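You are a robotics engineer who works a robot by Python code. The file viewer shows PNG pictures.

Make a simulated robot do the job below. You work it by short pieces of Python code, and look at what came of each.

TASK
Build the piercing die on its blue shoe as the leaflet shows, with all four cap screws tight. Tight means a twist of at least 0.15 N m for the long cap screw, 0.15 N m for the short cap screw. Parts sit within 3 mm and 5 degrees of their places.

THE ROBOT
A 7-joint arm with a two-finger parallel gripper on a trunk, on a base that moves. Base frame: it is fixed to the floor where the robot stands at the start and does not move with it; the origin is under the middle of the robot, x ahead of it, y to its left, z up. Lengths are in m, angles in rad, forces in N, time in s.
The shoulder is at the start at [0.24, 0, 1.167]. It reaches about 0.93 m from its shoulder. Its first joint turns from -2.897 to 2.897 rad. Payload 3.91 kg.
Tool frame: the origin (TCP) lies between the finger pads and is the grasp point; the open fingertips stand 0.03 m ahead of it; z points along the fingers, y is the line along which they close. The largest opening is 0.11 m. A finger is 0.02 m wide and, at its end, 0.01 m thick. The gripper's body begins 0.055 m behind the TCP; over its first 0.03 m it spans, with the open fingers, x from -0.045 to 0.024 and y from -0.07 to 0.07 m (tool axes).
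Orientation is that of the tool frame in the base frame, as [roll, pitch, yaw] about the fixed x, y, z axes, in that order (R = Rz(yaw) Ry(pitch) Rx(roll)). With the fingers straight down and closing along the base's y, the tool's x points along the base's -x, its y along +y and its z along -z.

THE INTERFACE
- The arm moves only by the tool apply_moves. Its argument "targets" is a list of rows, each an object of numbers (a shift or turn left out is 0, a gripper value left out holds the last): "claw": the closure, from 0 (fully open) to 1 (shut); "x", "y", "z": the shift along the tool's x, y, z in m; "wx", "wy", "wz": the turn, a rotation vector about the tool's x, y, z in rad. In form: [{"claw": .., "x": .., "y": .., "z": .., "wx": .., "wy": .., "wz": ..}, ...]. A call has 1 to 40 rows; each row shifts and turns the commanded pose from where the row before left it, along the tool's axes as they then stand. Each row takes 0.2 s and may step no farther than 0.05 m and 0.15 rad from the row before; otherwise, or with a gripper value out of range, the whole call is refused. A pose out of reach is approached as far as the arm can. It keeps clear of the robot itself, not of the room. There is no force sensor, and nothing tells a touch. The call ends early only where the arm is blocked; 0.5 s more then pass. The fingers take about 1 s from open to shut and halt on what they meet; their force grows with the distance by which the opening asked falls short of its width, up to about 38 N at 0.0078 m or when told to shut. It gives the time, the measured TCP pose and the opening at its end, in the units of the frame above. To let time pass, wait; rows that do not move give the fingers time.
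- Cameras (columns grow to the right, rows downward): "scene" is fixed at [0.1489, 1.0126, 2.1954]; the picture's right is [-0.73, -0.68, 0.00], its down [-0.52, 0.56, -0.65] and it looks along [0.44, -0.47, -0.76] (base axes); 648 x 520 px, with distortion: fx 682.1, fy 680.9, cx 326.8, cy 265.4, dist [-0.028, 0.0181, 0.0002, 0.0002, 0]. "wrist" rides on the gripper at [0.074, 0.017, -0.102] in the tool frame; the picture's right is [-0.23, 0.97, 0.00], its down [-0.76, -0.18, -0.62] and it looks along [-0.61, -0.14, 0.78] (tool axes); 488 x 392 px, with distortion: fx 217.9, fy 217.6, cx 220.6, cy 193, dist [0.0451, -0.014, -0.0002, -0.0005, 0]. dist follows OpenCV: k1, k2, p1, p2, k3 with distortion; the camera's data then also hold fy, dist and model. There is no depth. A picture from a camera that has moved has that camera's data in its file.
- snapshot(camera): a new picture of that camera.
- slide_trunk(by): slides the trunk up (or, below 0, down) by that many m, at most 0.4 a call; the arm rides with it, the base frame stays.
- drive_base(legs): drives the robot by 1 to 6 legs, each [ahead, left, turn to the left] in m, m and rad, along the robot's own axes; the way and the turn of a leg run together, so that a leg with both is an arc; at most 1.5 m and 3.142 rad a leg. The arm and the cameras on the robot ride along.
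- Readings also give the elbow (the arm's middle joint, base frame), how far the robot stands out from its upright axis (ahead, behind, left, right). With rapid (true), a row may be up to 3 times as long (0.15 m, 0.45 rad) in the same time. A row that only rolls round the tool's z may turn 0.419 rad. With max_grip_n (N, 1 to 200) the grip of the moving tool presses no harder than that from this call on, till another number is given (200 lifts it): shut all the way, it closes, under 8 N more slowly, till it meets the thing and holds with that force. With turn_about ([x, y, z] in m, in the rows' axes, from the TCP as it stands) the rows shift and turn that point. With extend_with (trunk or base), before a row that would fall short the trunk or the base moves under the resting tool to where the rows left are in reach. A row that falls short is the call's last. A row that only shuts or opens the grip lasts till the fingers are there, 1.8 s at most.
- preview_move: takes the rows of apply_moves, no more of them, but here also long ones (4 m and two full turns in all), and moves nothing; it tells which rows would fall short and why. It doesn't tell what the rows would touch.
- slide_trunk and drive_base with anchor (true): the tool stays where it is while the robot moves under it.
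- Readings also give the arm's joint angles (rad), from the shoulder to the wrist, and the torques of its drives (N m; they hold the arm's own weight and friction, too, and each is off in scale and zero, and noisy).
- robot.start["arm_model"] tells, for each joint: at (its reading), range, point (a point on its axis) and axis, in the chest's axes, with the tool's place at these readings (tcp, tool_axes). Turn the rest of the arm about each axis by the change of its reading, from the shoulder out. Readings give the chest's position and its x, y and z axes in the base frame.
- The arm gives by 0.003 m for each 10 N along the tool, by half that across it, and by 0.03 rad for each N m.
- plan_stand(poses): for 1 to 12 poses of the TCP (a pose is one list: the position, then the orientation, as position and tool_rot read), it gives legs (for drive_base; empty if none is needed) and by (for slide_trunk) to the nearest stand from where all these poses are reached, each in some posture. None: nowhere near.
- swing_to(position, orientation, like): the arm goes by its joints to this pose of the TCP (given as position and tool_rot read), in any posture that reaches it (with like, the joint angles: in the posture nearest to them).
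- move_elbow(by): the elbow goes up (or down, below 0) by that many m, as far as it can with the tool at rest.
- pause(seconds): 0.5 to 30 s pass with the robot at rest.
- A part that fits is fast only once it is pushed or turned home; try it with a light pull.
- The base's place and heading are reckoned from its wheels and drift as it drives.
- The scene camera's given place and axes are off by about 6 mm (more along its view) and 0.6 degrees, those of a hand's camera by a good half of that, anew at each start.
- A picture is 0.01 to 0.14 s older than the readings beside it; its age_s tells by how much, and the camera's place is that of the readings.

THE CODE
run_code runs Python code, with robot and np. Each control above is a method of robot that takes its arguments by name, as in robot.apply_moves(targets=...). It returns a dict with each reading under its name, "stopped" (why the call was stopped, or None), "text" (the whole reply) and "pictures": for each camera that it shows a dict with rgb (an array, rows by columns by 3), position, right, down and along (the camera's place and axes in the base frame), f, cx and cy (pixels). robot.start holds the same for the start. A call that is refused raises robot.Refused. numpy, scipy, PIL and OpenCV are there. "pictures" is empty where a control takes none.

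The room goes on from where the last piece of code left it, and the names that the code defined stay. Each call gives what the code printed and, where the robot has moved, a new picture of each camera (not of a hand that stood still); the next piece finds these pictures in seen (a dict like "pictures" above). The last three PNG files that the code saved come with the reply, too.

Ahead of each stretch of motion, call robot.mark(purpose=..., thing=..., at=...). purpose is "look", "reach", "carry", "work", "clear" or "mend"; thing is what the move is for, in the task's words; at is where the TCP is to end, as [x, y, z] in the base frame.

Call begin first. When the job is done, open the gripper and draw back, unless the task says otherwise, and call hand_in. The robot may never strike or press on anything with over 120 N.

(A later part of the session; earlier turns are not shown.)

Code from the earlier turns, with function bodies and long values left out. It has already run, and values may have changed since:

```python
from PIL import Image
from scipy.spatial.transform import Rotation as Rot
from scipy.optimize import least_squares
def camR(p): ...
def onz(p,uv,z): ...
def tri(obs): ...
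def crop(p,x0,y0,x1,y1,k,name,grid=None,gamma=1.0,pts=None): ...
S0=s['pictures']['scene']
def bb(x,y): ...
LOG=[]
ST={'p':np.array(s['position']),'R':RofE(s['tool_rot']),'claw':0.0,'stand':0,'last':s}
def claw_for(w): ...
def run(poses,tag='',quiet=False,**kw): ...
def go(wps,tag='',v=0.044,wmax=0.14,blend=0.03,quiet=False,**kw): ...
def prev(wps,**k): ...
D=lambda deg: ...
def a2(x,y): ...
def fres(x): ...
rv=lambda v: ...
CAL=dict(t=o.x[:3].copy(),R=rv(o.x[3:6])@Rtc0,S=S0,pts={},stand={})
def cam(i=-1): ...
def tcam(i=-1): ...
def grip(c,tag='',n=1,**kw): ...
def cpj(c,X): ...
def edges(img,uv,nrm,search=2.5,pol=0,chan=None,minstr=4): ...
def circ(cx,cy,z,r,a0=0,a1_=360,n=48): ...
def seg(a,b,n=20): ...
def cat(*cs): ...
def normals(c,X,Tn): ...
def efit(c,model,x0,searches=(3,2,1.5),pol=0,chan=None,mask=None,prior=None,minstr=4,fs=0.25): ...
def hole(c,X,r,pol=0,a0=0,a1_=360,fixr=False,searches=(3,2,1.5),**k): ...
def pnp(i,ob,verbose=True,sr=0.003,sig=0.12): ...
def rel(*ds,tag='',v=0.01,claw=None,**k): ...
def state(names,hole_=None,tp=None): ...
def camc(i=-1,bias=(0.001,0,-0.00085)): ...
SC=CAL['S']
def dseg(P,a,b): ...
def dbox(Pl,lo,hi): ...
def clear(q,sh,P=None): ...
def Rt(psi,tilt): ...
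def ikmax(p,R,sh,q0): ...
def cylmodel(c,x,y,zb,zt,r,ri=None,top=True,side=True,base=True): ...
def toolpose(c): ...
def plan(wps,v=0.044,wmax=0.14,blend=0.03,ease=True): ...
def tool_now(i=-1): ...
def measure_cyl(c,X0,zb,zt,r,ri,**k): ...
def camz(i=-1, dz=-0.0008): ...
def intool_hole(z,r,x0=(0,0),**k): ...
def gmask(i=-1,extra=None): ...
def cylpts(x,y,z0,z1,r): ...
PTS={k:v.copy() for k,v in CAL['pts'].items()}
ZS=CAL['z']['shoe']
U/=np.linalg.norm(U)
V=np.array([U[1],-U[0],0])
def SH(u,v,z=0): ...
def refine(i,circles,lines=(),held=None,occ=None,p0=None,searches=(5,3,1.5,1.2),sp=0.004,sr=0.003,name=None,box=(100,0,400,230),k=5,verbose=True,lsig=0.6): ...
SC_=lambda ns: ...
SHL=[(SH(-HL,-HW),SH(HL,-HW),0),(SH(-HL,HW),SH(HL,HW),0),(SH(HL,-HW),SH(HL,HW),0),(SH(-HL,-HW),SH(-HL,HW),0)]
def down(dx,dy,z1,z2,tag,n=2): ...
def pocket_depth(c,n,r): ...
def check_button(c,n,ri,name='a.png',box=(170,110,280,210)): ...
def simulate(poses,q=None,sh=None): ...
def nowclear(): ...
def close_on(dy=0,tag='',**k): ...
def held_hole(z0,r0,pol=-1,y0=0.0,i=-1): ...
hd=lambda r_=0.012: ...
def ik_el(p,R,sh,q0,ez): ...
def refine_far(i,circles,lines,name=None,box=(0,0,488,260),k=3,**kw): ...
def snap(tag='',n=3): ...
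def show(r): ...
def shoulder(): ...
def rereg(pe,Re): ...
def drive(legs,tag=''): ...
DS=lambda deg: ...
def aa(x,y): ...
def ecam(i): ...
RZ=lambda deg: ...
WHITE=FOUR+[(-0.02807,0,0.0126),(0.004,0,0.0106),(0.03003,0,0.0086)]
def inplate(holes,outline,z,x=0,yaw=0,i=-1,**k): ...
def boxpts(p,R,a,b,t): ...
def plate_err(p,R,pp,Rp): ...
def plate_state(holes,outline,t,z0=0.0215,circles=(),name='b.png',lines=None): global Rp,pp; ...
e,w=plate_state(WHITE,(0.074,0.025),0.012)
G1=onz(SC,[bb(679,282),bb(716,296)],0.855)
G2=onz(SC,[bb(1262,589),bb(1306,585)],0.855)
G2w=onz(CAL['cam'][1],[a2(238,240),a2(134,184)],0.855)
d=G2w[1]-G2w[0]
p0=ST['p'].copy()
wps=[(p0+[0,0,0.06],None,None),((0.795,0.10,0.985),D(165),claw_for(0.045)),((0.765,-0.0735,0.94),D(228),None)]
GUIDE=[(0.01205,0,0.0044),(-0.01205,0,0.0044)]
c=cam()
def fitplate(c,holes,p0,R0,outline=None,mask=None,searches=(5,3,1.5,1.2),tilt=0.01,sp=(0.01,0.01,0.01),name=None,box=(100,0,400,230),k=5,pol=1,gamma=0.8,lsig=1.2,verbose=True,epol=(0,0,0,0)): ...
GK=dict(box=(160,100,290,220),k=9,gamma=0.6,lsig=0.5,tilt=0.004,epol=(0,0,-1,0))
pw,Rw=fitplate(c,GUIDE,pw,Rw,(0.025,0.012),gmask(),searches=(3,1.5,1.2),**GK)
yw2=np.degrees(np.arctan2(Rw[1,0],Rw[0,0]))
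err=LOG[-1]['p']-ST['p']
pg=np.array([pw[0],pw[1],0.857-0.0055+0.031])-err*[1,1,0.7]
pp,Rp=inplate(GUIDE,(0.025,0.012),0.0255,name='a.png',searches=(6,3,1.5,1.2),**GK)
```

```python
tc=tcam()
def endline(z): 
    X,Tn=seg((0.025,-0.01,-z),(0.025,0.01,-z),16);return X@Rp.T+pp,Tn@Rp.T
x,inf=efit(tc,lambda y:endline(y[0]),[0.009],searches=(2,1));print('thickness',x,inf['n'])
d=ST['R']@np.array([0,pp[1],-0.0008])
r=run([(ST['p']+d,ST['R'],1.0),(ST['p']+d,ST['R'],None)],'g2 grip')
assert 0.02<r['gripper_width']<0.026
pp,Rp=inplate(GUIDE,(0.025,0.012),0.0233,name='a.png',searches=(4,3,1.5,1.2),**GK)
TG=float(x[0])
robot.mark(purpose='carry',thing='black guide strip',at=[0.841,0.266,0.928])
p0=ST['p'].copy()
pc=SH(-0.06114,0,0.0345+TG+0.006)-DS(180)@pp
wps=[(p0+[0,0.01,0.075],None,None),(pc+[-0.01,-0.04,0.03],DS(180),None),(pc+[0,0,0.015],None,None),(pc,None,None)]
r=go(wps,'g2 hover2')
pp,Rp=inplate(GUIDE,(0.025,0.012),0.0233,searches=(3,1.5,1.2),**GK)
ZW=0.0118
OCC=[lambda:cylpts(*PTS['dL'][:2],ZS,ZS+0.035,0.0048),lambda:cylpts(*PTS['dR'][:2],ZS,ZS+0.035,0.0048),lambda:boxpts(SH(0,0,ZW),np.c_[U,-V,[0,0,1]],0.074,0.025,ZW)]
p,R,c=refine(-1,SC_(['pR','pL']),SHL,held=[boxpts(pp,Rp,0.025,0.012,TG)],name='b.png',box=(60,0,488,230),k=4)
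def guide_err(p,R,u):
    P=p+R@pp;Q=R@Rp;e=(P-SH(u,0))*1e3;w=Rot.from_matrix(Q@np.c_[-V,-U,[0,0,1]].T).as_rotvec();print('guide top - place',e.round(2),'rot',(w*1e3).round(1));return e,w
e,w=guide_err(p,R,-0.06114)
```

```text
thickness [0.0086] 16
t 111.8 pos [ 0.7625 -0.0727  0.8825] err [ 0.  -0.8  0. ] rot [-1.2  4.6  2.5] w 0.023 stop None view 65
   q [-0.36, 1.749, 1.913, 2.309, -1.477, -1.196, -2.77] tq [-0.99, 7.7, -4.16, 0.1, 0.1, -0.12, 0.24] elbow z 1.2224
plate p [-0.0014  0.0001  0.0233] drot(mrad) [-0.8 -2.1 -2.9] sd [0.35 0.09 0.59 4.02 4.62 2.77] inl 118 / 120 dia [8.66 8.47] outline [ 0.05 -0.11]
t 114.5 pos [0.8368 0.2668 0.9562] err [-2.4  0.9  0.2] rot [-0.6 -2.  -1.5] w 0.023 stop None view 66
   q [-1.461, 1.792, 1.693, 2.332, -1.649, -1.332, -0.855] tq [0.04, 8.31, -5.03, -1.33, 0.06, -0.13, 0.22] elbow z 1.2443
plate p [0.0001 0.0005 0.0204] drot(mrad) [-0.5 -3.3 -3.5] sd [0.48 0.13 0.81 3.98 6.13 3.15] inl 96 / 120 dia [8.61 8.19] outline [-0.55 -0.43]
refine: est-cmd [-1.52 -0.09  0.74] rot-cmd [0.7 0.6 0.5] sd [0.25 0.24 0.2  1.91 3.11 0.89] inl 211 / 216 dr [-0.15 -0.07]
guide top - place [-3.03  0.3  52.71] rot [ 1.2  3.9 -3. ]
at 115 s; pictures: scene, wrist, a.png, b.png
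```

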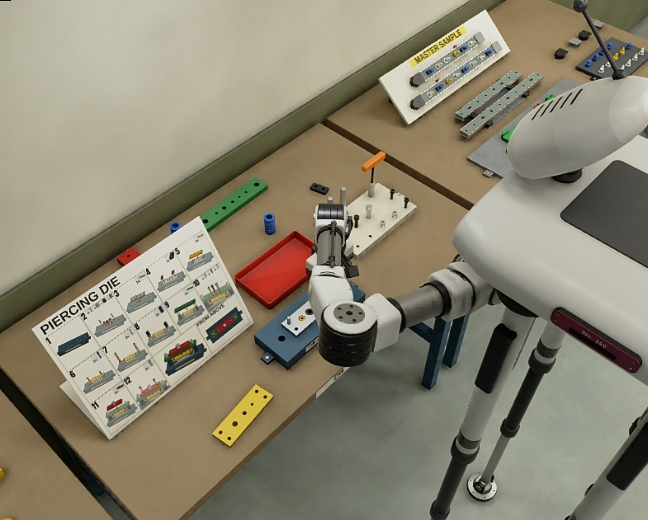

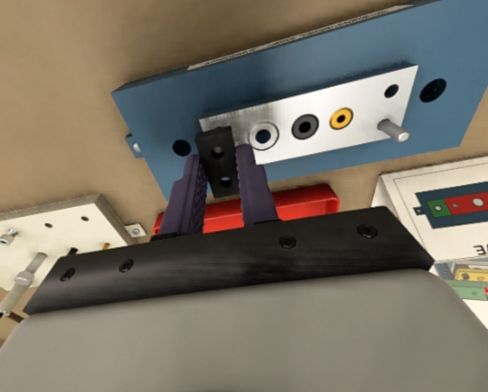

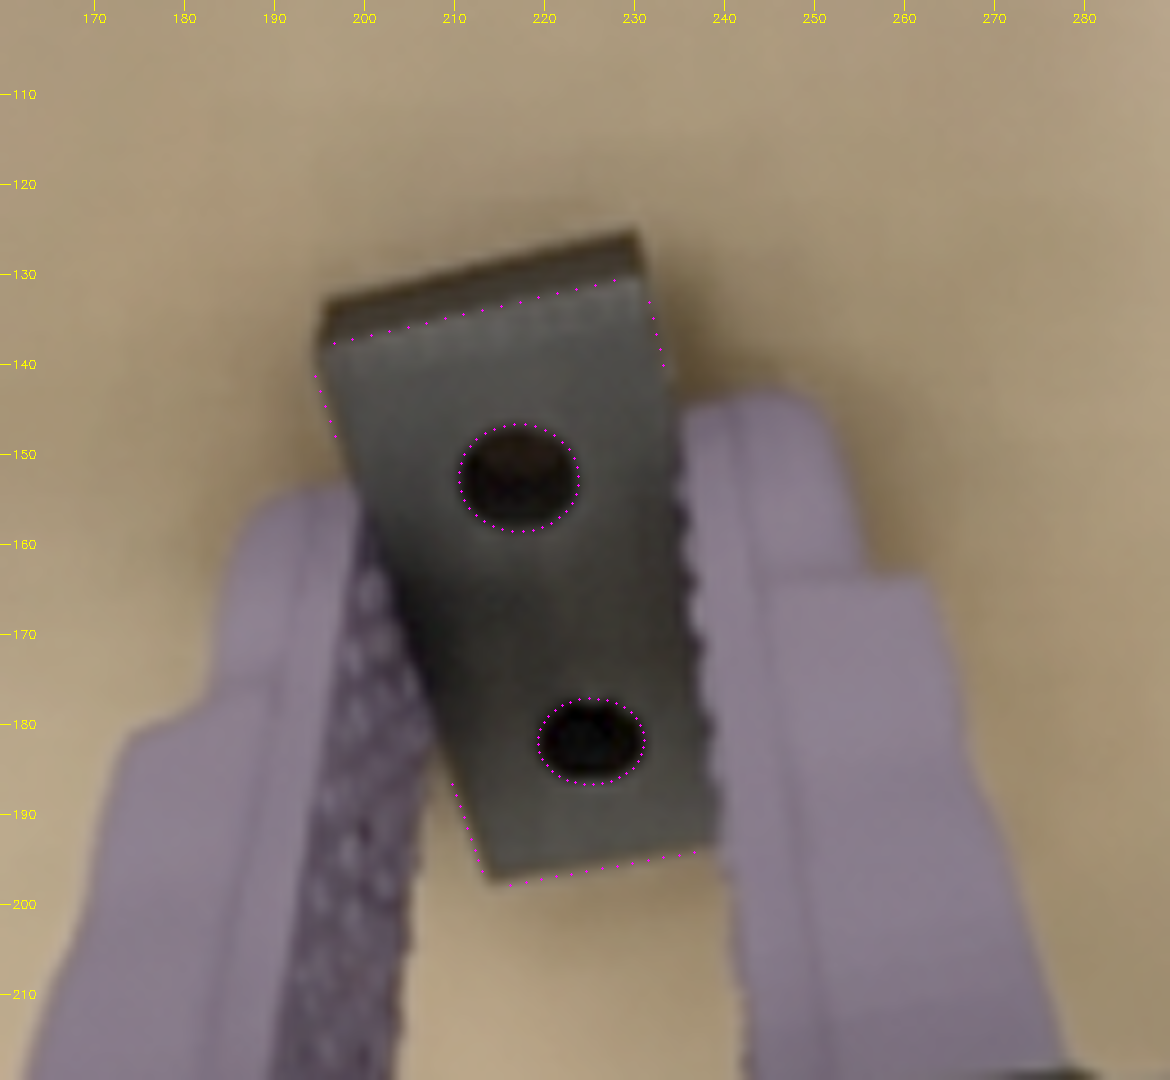

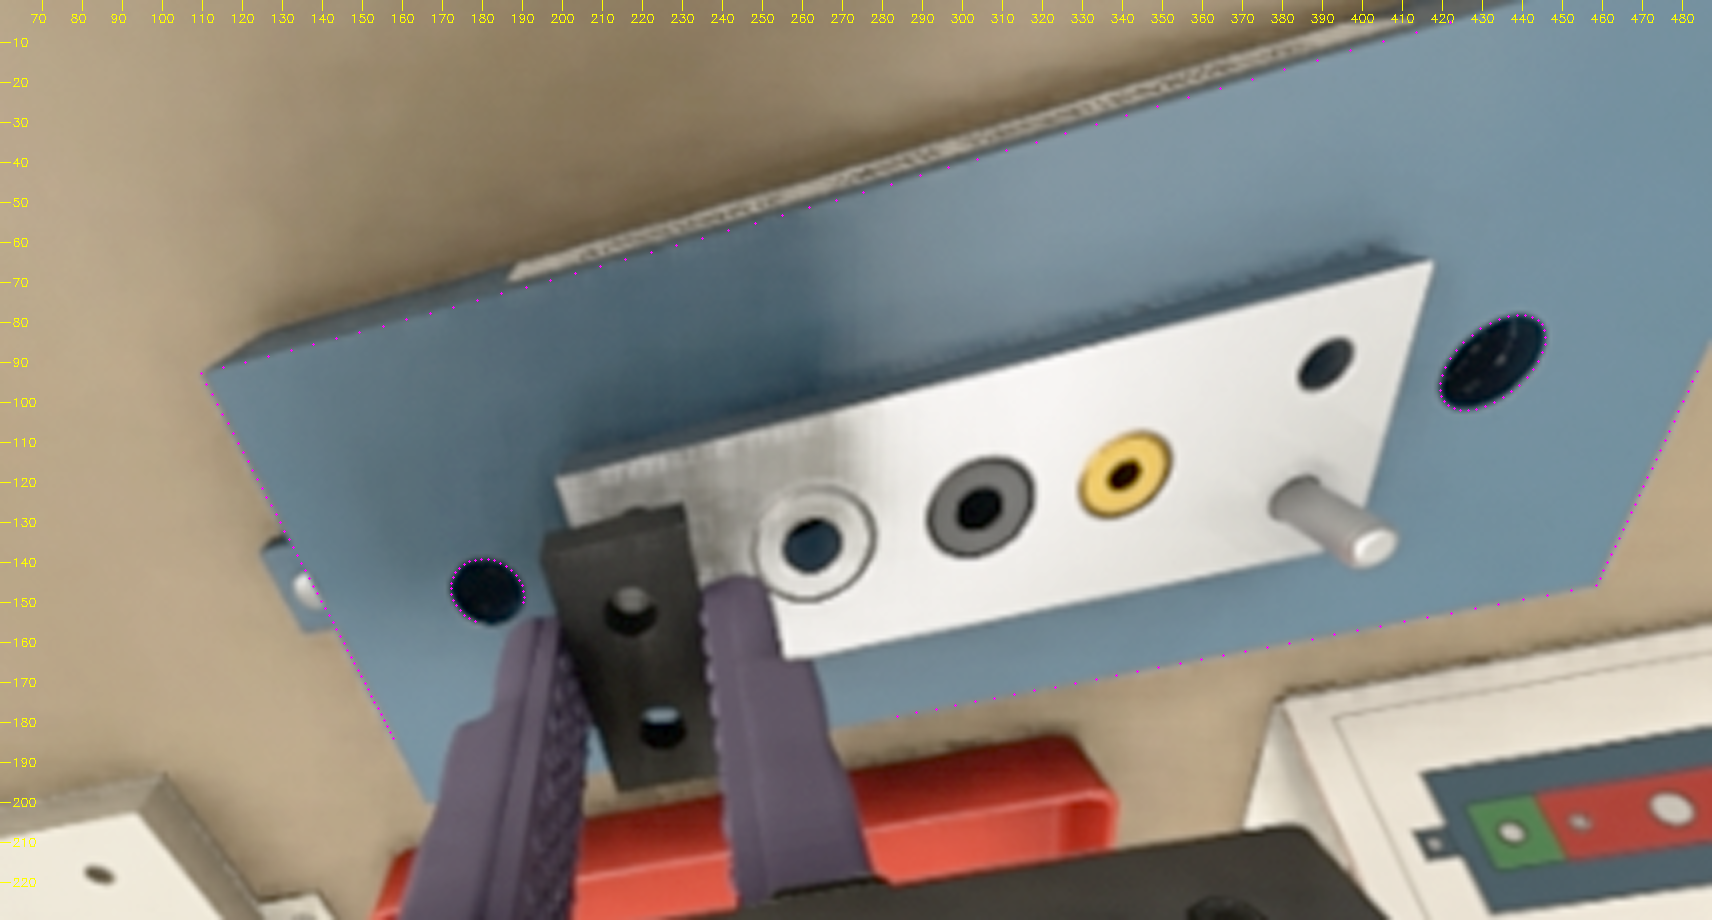

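```python
pp,Rp=inplate(GUIDE,(0.025,0.012),0.0233,i=65,searches=(3,1.5,1.2),verbose=False,**GK)
def recentre(pp,wgt=0.6):
    o_=CAL['t'];d=pp-o_;k=(0-o_[1])/d[1];return o_+d*(1+wgt*(k-1))
pp=recentre(pp);print(pp);e,w=guide_err(p,R,-0.06114)
robot.mark(purpose='work',thing='black guide strip',at=[0.841,0.266,0.928])
ST['R0']=ST['R'].copy()
p0=ST['p'].copy();Rn=rv([0,0,-w[2]])@ST['R'];dd=np.array([-0.3-e[0],-e[1],0])*1e-3
r=run([(p0+dd+[0,0,-0.003],Rn,None),(p0+dd+[0,0,-0.008],Rn,None),(p0+dd+[0,0,-0.013],Rn,None)],'g2 in')
def gstate(u):
    p,R,c=refine(-1,SC_(['pR','pL']),SHL,held=[boxpts(pp,Rp,0.025,0.012,TG)])
    crop(c,160,100,290,220,8,'a.png',10,gamma=0.6,pts=cpj(tcam(),np.vstack([circ(*(pp+Rp@np.array([s_*0.01205,0,0])),0.0044,n=20)[0] for s_ in (1,-1)]+[boxpts(pp,Rp,0.025,0.012,TG)])))
    return guide_err(p,R,u)
e,w=gstate(-0.06114)
```

```text
[-0.0016  0.      0.0236]
guide top - place [-1.34 -0.12 49.57] rot [ 1.5  2.7 -2.4]
t 115.5 pos [0.8393 0.2638 0.9513] err [-0.9 -2.2  8.3] rot [  1.7 -13.   -4.8] w 0.023 stop None view 67
   q [-1.452, 1.78, 1.709, 2.328, -1.621, -1.323, -0.864] tq [-0.59, 6.07, -0.91, -0.75, 0.12, 0.01, 0.17] elbow z 1.2408
refine: est-cmd [-0.44 -0.93  8.86] rot-cmd [ 3.9 -9.8 -2.3] sd [0.26 0.25 0.21 2.04 3.29 0.94] inl 199 / 209 dr [-0.15 -0.1 ]
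guide top - place [ 1.02 -0.77 44.71] rot [ 4.7 -7.7 -2.7]
at 116 s; pictures: scene, wrist, a.png
```

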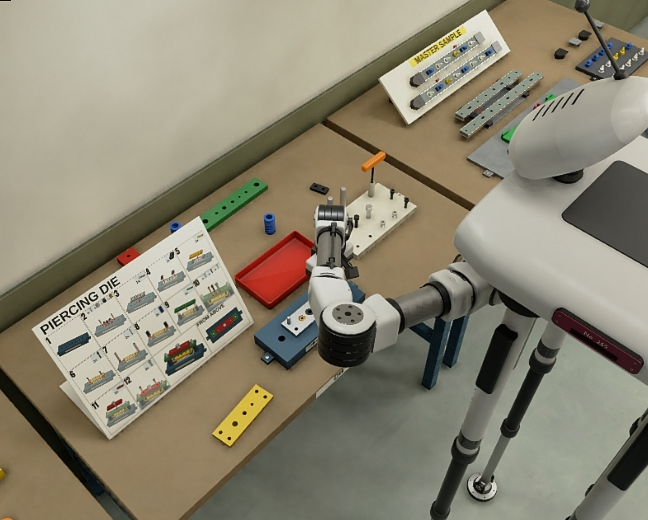

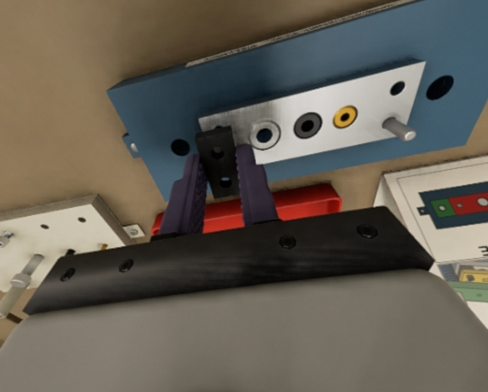

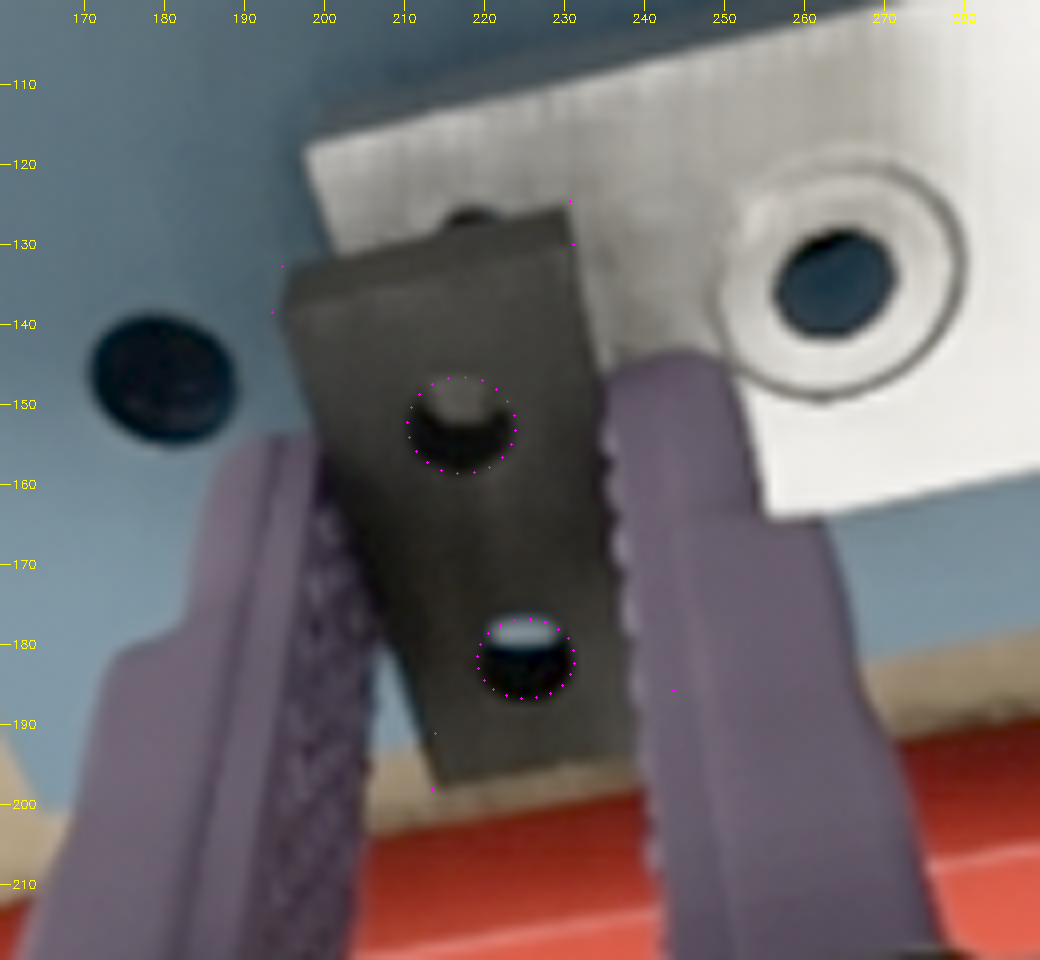

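```python
robot.mark(purpose='mend',thing='black guide strip',at=[0.839,0.266,0.928])
p0=ST['p'].copy()
r=run([(p0+np.array([0,0,5])*1e-3,ST['R'],None),(p0+np.array([-1.2,0.2,9.5])*1e-3,ST['R'],None)],'g2 up')
e,w=gstate(-0.06114)
crop(LOG[-1]['pic'],205,140,245,195,16,'b.png',5,gamma=0.6)
```

```text
t 116.4 pos [0.8385 0.2667 0.9545] err [-0.5  0.5  2. ] rot [-3.6 -2.  -4.8] w 0.023 stop None view 68
   q [-1.459, 1.782, 1.698, 2.328, -1.641, -1.332, -0.853] tq [-0.31, 8.15, -4.53, -1.29, 0.1, -0.17, 0.21] elbow z 1.2388
refine: est-cmd [-0.15  0.08  0.93] rot-cmd [-0.2 -0.3 -1.4] sd [0.23 0.28 0.23 2.22 2.73 0.99] inl 205 / 212 dr [-0.15 -0.09]
guide top - place [-0.1   0.35 46.26] rot [ 0.6  1.8 -1.8]
at 116 s; pictures: scene, wrist, a.png, b.png
```

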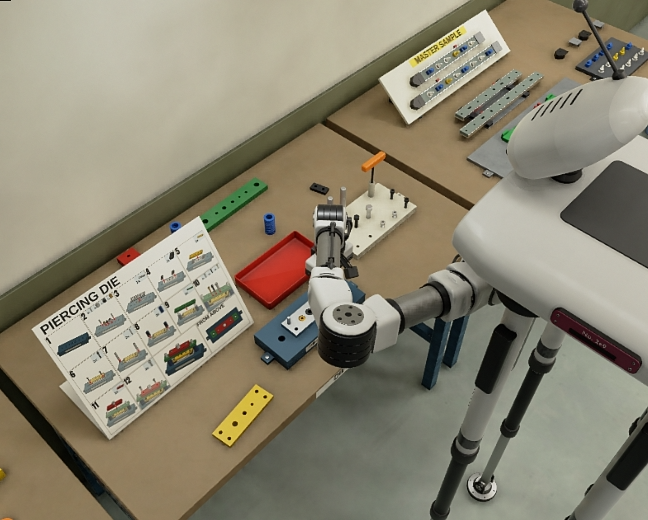

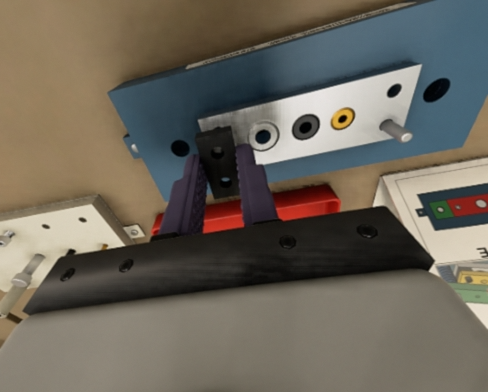

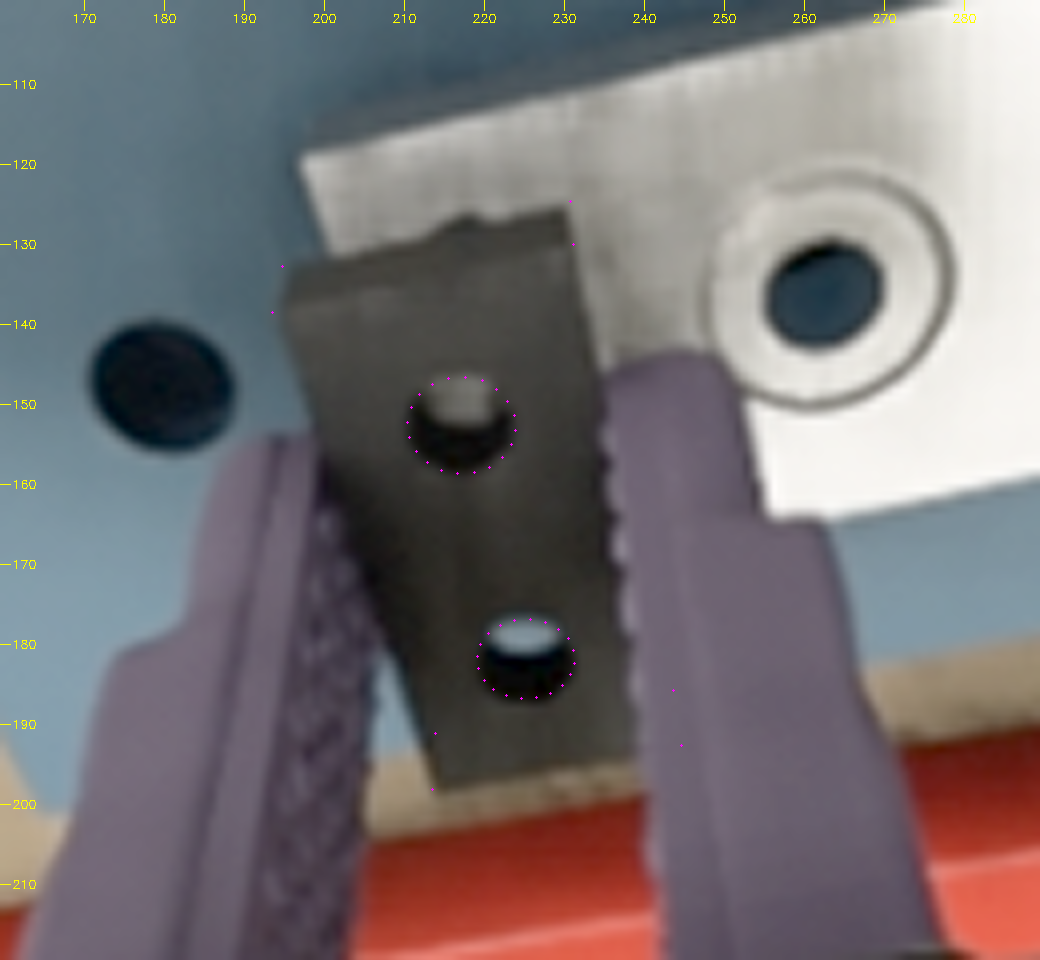

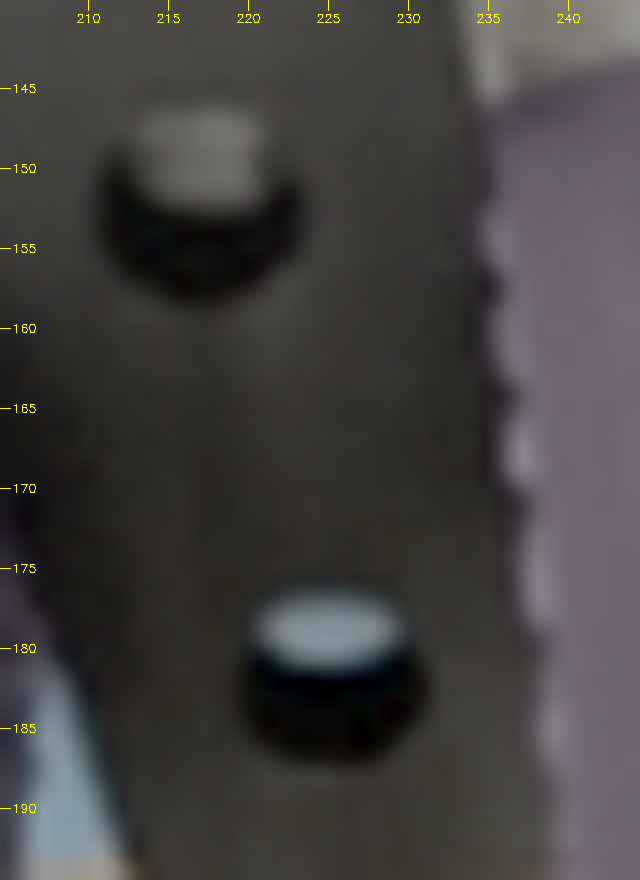

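```python
ob=[]
for i in (58,62,66,68):
    cc=ecam(i);X,rr,inf=hole(cc,PTS['dL']+[0,0,0.034],0.003,pol=-1,searches=(3,2,1));print(i,((X-PTS['dL'])*1e3).round(2),round(rr*1e3,2),inf['n'])
    if i>=62: ob.append((cc,cpj(cc,X)[0]))
print((tri(ob)[0]-PTS['dL'])*1e3)
ims=[]
for i in (66,67,68):
    cc=ecam(i);tc=tcam(i)
    pts=np.vstack([cpj(cc,circ(*(PTS['dR']+[0,0,0.034]),0.003,n=24)[0]),cpj(cc,circ(*(PTS['dR']+[0,0,0.033]),0.004,n=24)[0]),cpj(cc,circ(*(PTS['dR']+[0,0,0.012]),0.0045,n=24)[0])])
    crop(cc,205,135,245,195,14,'t.png',5,gamma=0.6,pts=pts);ims.append(np.array(Image.open('t.png')))
Image.fromarray(np.hstack(ims)).save('a.png')
```

```text
58 [-0.18 -0.69 34.  ] 2.68 48
62 [ 0.06  0.3  34.  ] 2.78 48
66 [ 0.67  1.26 34.  ] 3.22 40
68 [ 0.58  1.51 34.  ] 3.02 40
[ 0.0092  0.5517 35.0628]
at 116 s; pictures: t.png, a.png
```

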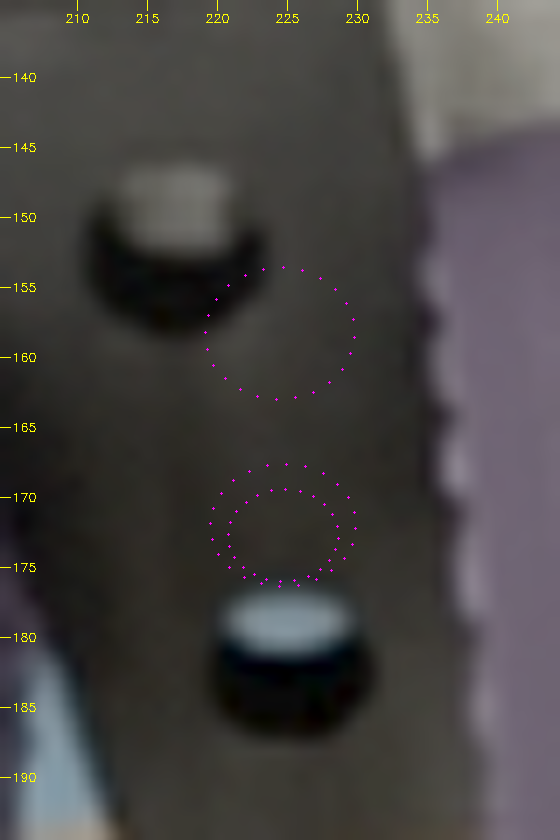

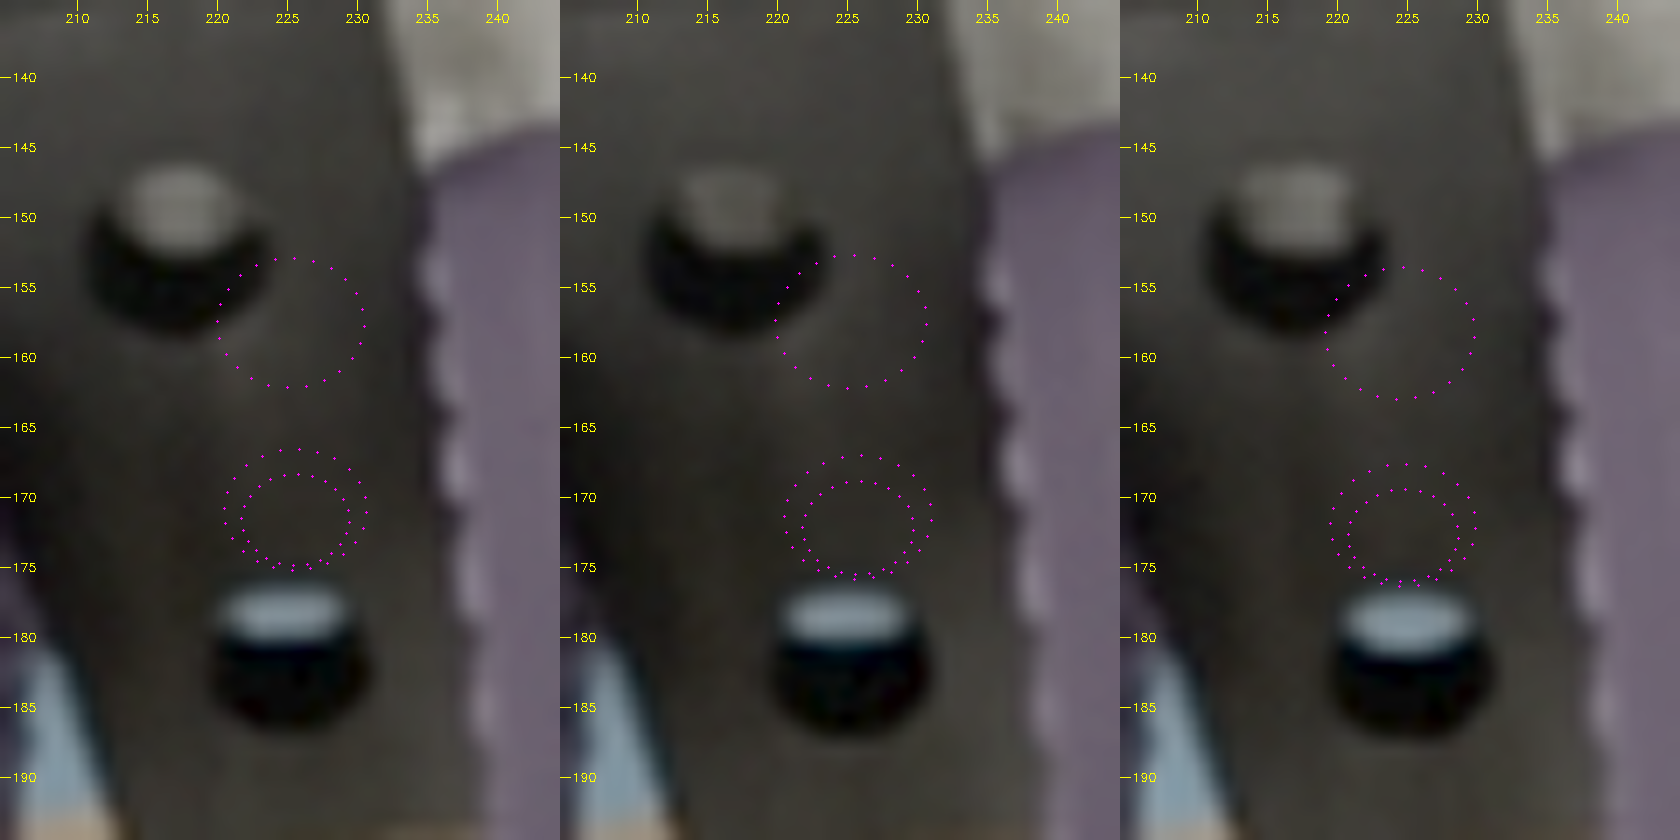

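```python
TG=0.010;pp=pp+[0,0,-0.0007]
robot.mark(purpose='work',thing='black guide strip',at=[0.839,0.266,0.928])
r=down(-0.4,-0.1,1,5.5,'g2 in2',n=2)
e,w=gstate(-0.06114)
```

```text
t 117.4 pos [0.8377 0.2659 0.9479] err [-0.9 -0.2  0.9] rot [-2.6 -0.  -4.8] w 0.023 stop None view 69
   q [-1.456, 1.773, 1.714, 2.328, -1.621, -1.326, -0.86] tq [-0.79, 8.12, -5.12, -1.25, -0.09, -0.23, 0.24] elbow z 1.2393
refine: est-cmd [-0.45 -0.23  0.38] rot-cmd [ 0.5  0.9 -1.7] sd [0.2  0.28 0.22 2.23 2.46 1.  ] inl 200 / 205 dr [-0.14 -0.1 ]
guide top - place [-0.84 -0.05 40.91] rot [ 1.3  3.  -2.1]
at 118 s; pictures: scene, wrist, a.png
```

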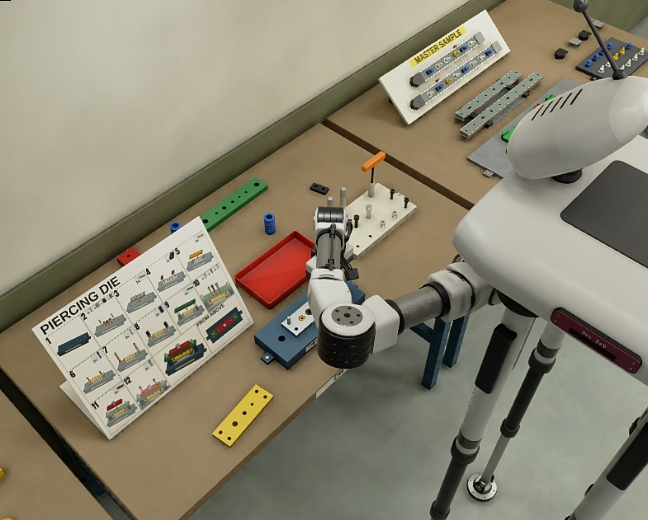

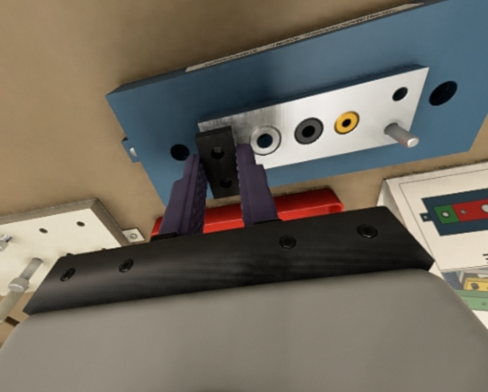

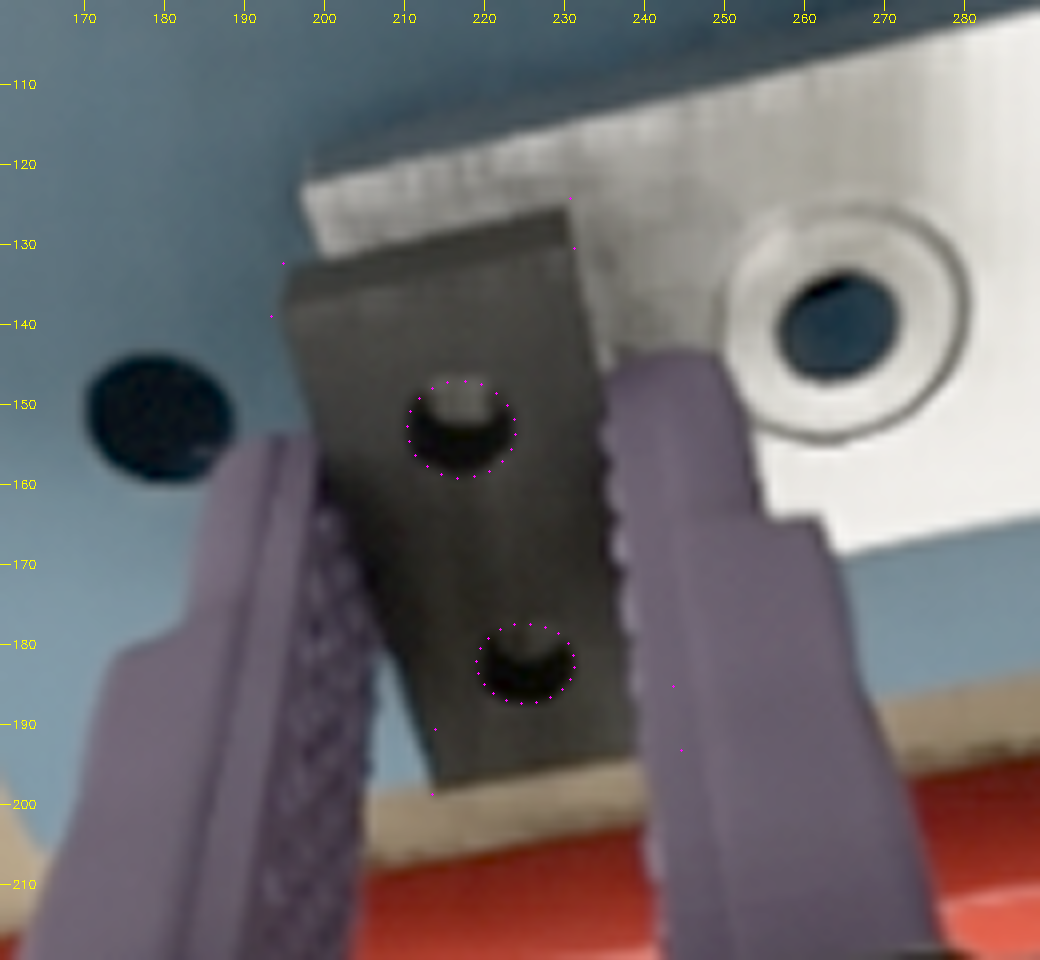

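```python
r=down(0.2,0,9,20,'g2 in3',n=1)
e,w=gstate(-0.06114)
cc=ecam(-1);BS=np.c_[U,-V,[0,0,1]]
crop(cc,170,105,280,215,10,'b.png',10,gamma=0.6,pts=cpj(cc,np.vstack([circ(*SH(-0.06114,s_*0.01205,0.020),0.0044,n=20)[0] for s_ in (1,-1)]+[boxpts(SH(-0.06114,0,0.020),BS,0.012,0.025,0.008)])))
```

```text
t 118.3 pos [0.8389 0.2661 0.9306] err [0.1 0.  3.6] rot [-2.6 -0.  -4.8] w 0.023 stop None view 70
   q [-1.443, 1.749, 1.759, 2.323, -1.574, -1.312, -0.869] tq [1.1, 7.16, -3.45, -0.78, -0.04, -0.05, 0.31] elbow z 1.2295
refine: est-cmd [-0.35 -0.28  3.16] rot-cmd [ 0.7  2.1 -1.1] sd [0.16 0.36 0.25 2.95 2.8  1.24] inl 173 / 184 dr [-0.11 -0.07]
guide top - place [-0.57 -0.09 23.68] rot [ 1.5  4.2 -1.6]
at 118 s; pictures: scene, wrist, a.png, b.png
```

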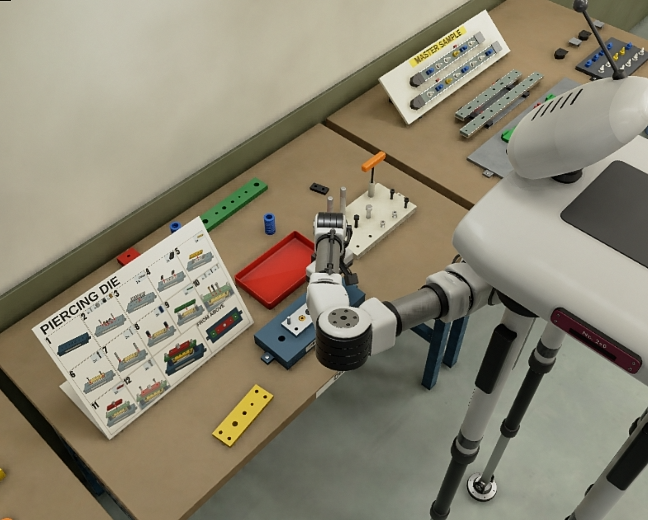

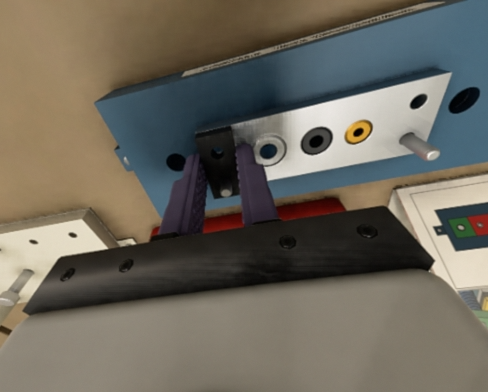

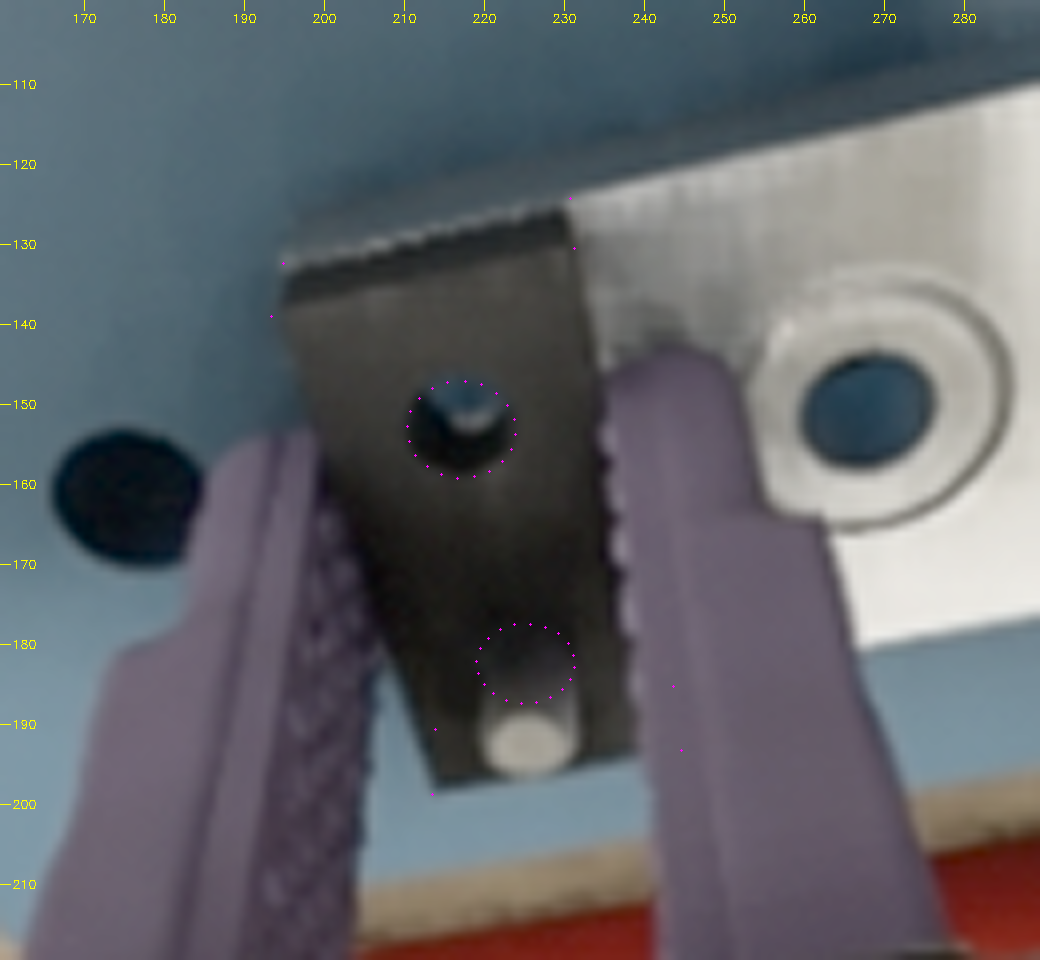

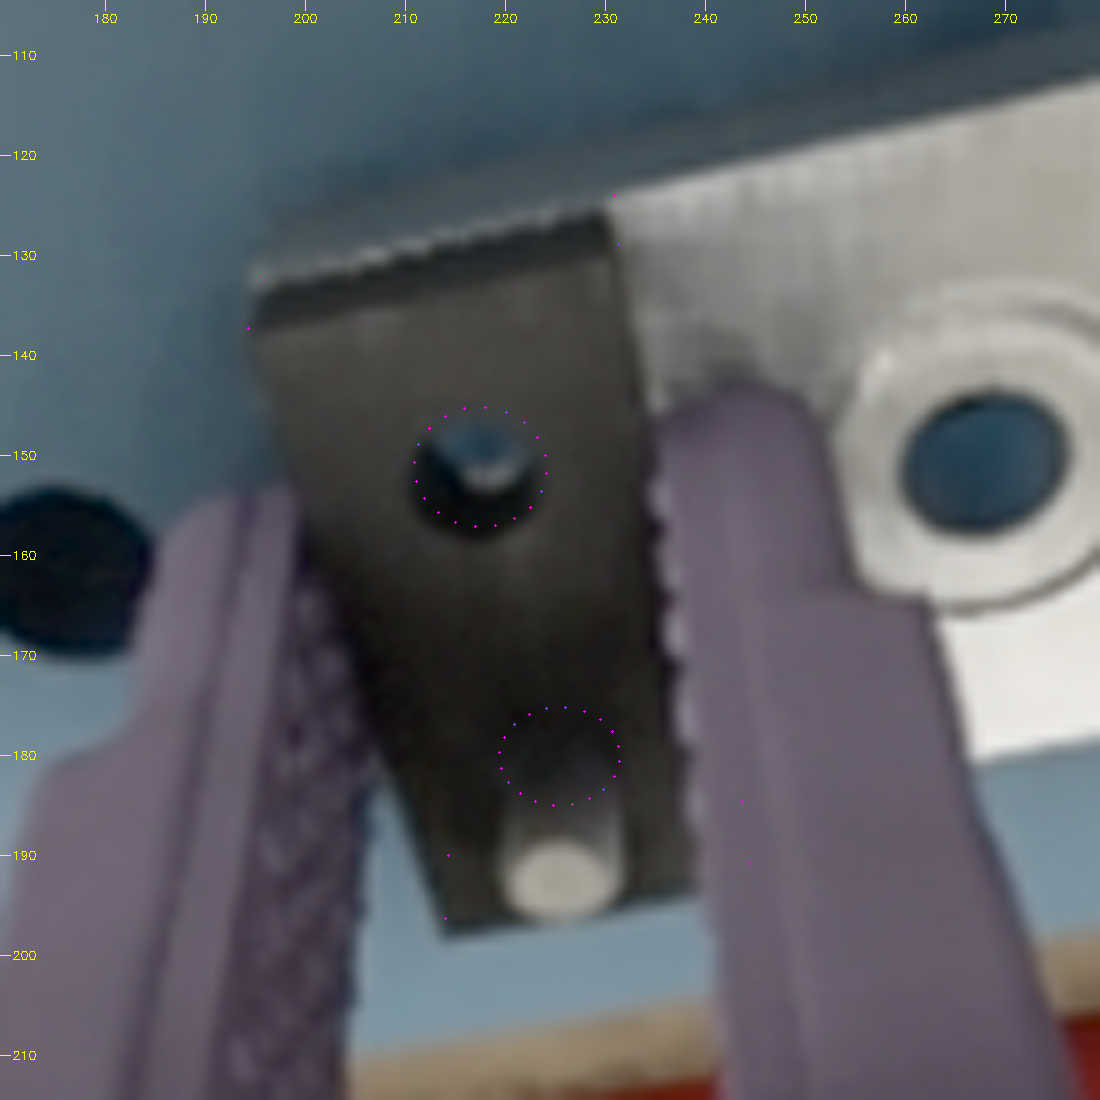

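```python
r=down(-0.7,0,-1.5,-1.5,'g2 ease',n=0)
robot.mark(purpose='clear',thing='black guide strip',at=[0.839,0.266,0.99])
r=grip(claw_for(0.040),'g2 rel',n=2)
p,R,cc=refine(-1,SC_(['pR','pL']),SHL,held=[boxpts(pp,Rp,0.025,0.012,TG)])
for t in (0.008,0.010):
    pw,Rw=fitplate(cc,GUIDE[:1],SH(-0.06114,0,ZW+t),np.c_[-V,-U,[0,0,1]],(0.025,0.012),gmask(),searches=(3,1.5,1.2),**{**GK,'sp':(0.01,0.01,0.0001)});print(t,(pw-SH(-0.06114,0))*1e3)
crop(cc,170,105,280,215,10,'b.png',10,gamma=0.6,pts=cpj(cc,np.vstack([circ(*SH(-0.06114,s_*0.01205,0.020),0.0044,n=20)[0] for s_ in (1,-1)]+[boxpts(SH(-0.06114,0,0.020),BS,0.012,0.025,0.008)])))
```

```text
t 118.8 pos [0.8389 0.2661 0.9306] err [0.8 0.  2.1] rot [ 0.4  4.  -3.8] w 0.023 stop None view 71
   q [-1.442, 1.761, 1.765, 2.323, -1.581, -1.3, -0.867] tq [-0.52, 8.11, -4.71, -0.06, -0.05, -0.03, 0.17] elbow z 1.2313
t 119.8 pos [0.8385 0.2658 0.9303] err [ 0.4 -0.3  1.8] rot [0.6 1.  3.3] w 0.04 stop None view 72
   q [-1.44, 1.761, 1.768, 2.323, -1.58, -1.299, -0.878] tq [-0.41, 8.3, -4.62, -0.62, 0.16, -0.18, 0.19] elbow z 1.2324
refine: est-cmd [ 0.35 -0.44  0.53] rot-cmd [1.7 3.  7.3] sd [0.16 0.32 0.21 2.47 2.73 1.14] inl 163 / 173 dr [-0.18 -0.05]
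plate p [0.8417 0.2656 0.9034] drot(mrad) [-0.8  1.8 12.9] sd [0.08 0.04 0.1  4.03 4.14 3.19] inl 125 / 148 dia [8.92] outline [0.28 0.19]
0.008 [ 1.0955 -0.288  19.8135]
plate p [0.8406 0.2659 0.9054] drot(mrad) [-0.5 -0.5 11.7] sd [0.07 0.04 0.1  3.97 3.7  3.13] inl 122 / 148 dia [8.8] outline [0.01 0.  ]
0.01 [ 0.0049 -0.0112 21.8   ]
at 120 s; pictures: scene, wrist, b.png
```

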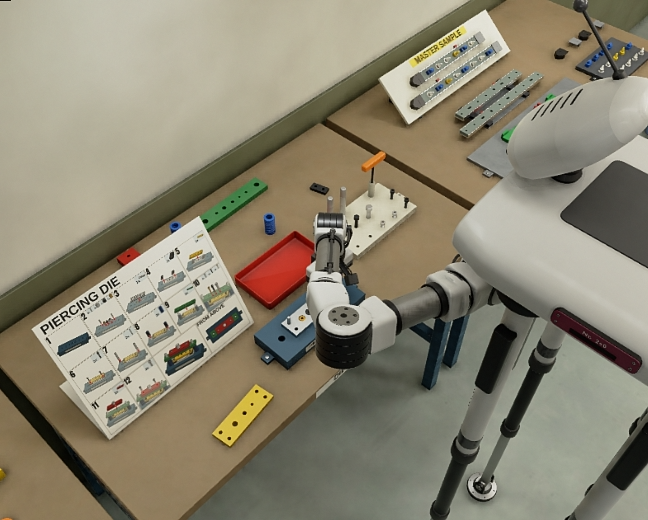

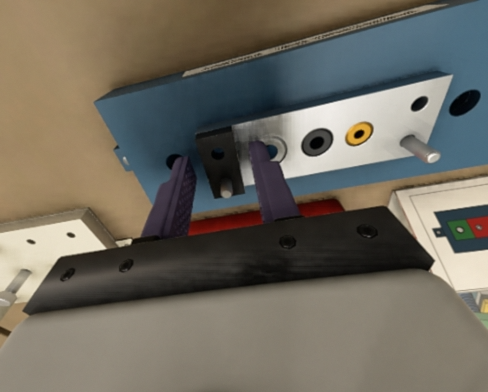

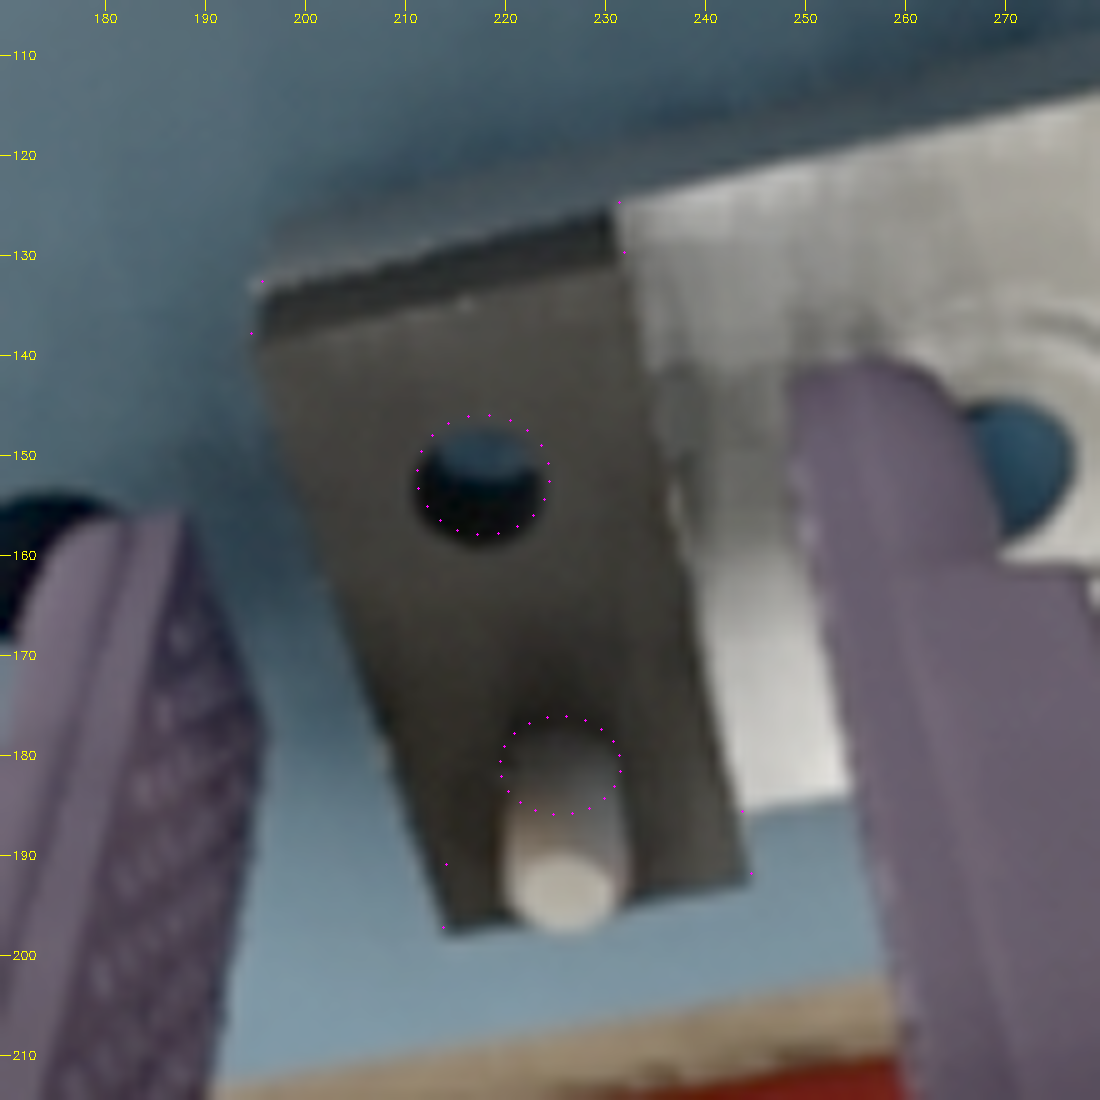

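```python
crop(LOG[42]['pic'],205,10,488,190,6,'a.png',10)
crop(S0,310,140,425,260,10,'b.png',5)
```

```text
at 120 s; pictures: a.png, b.png
```

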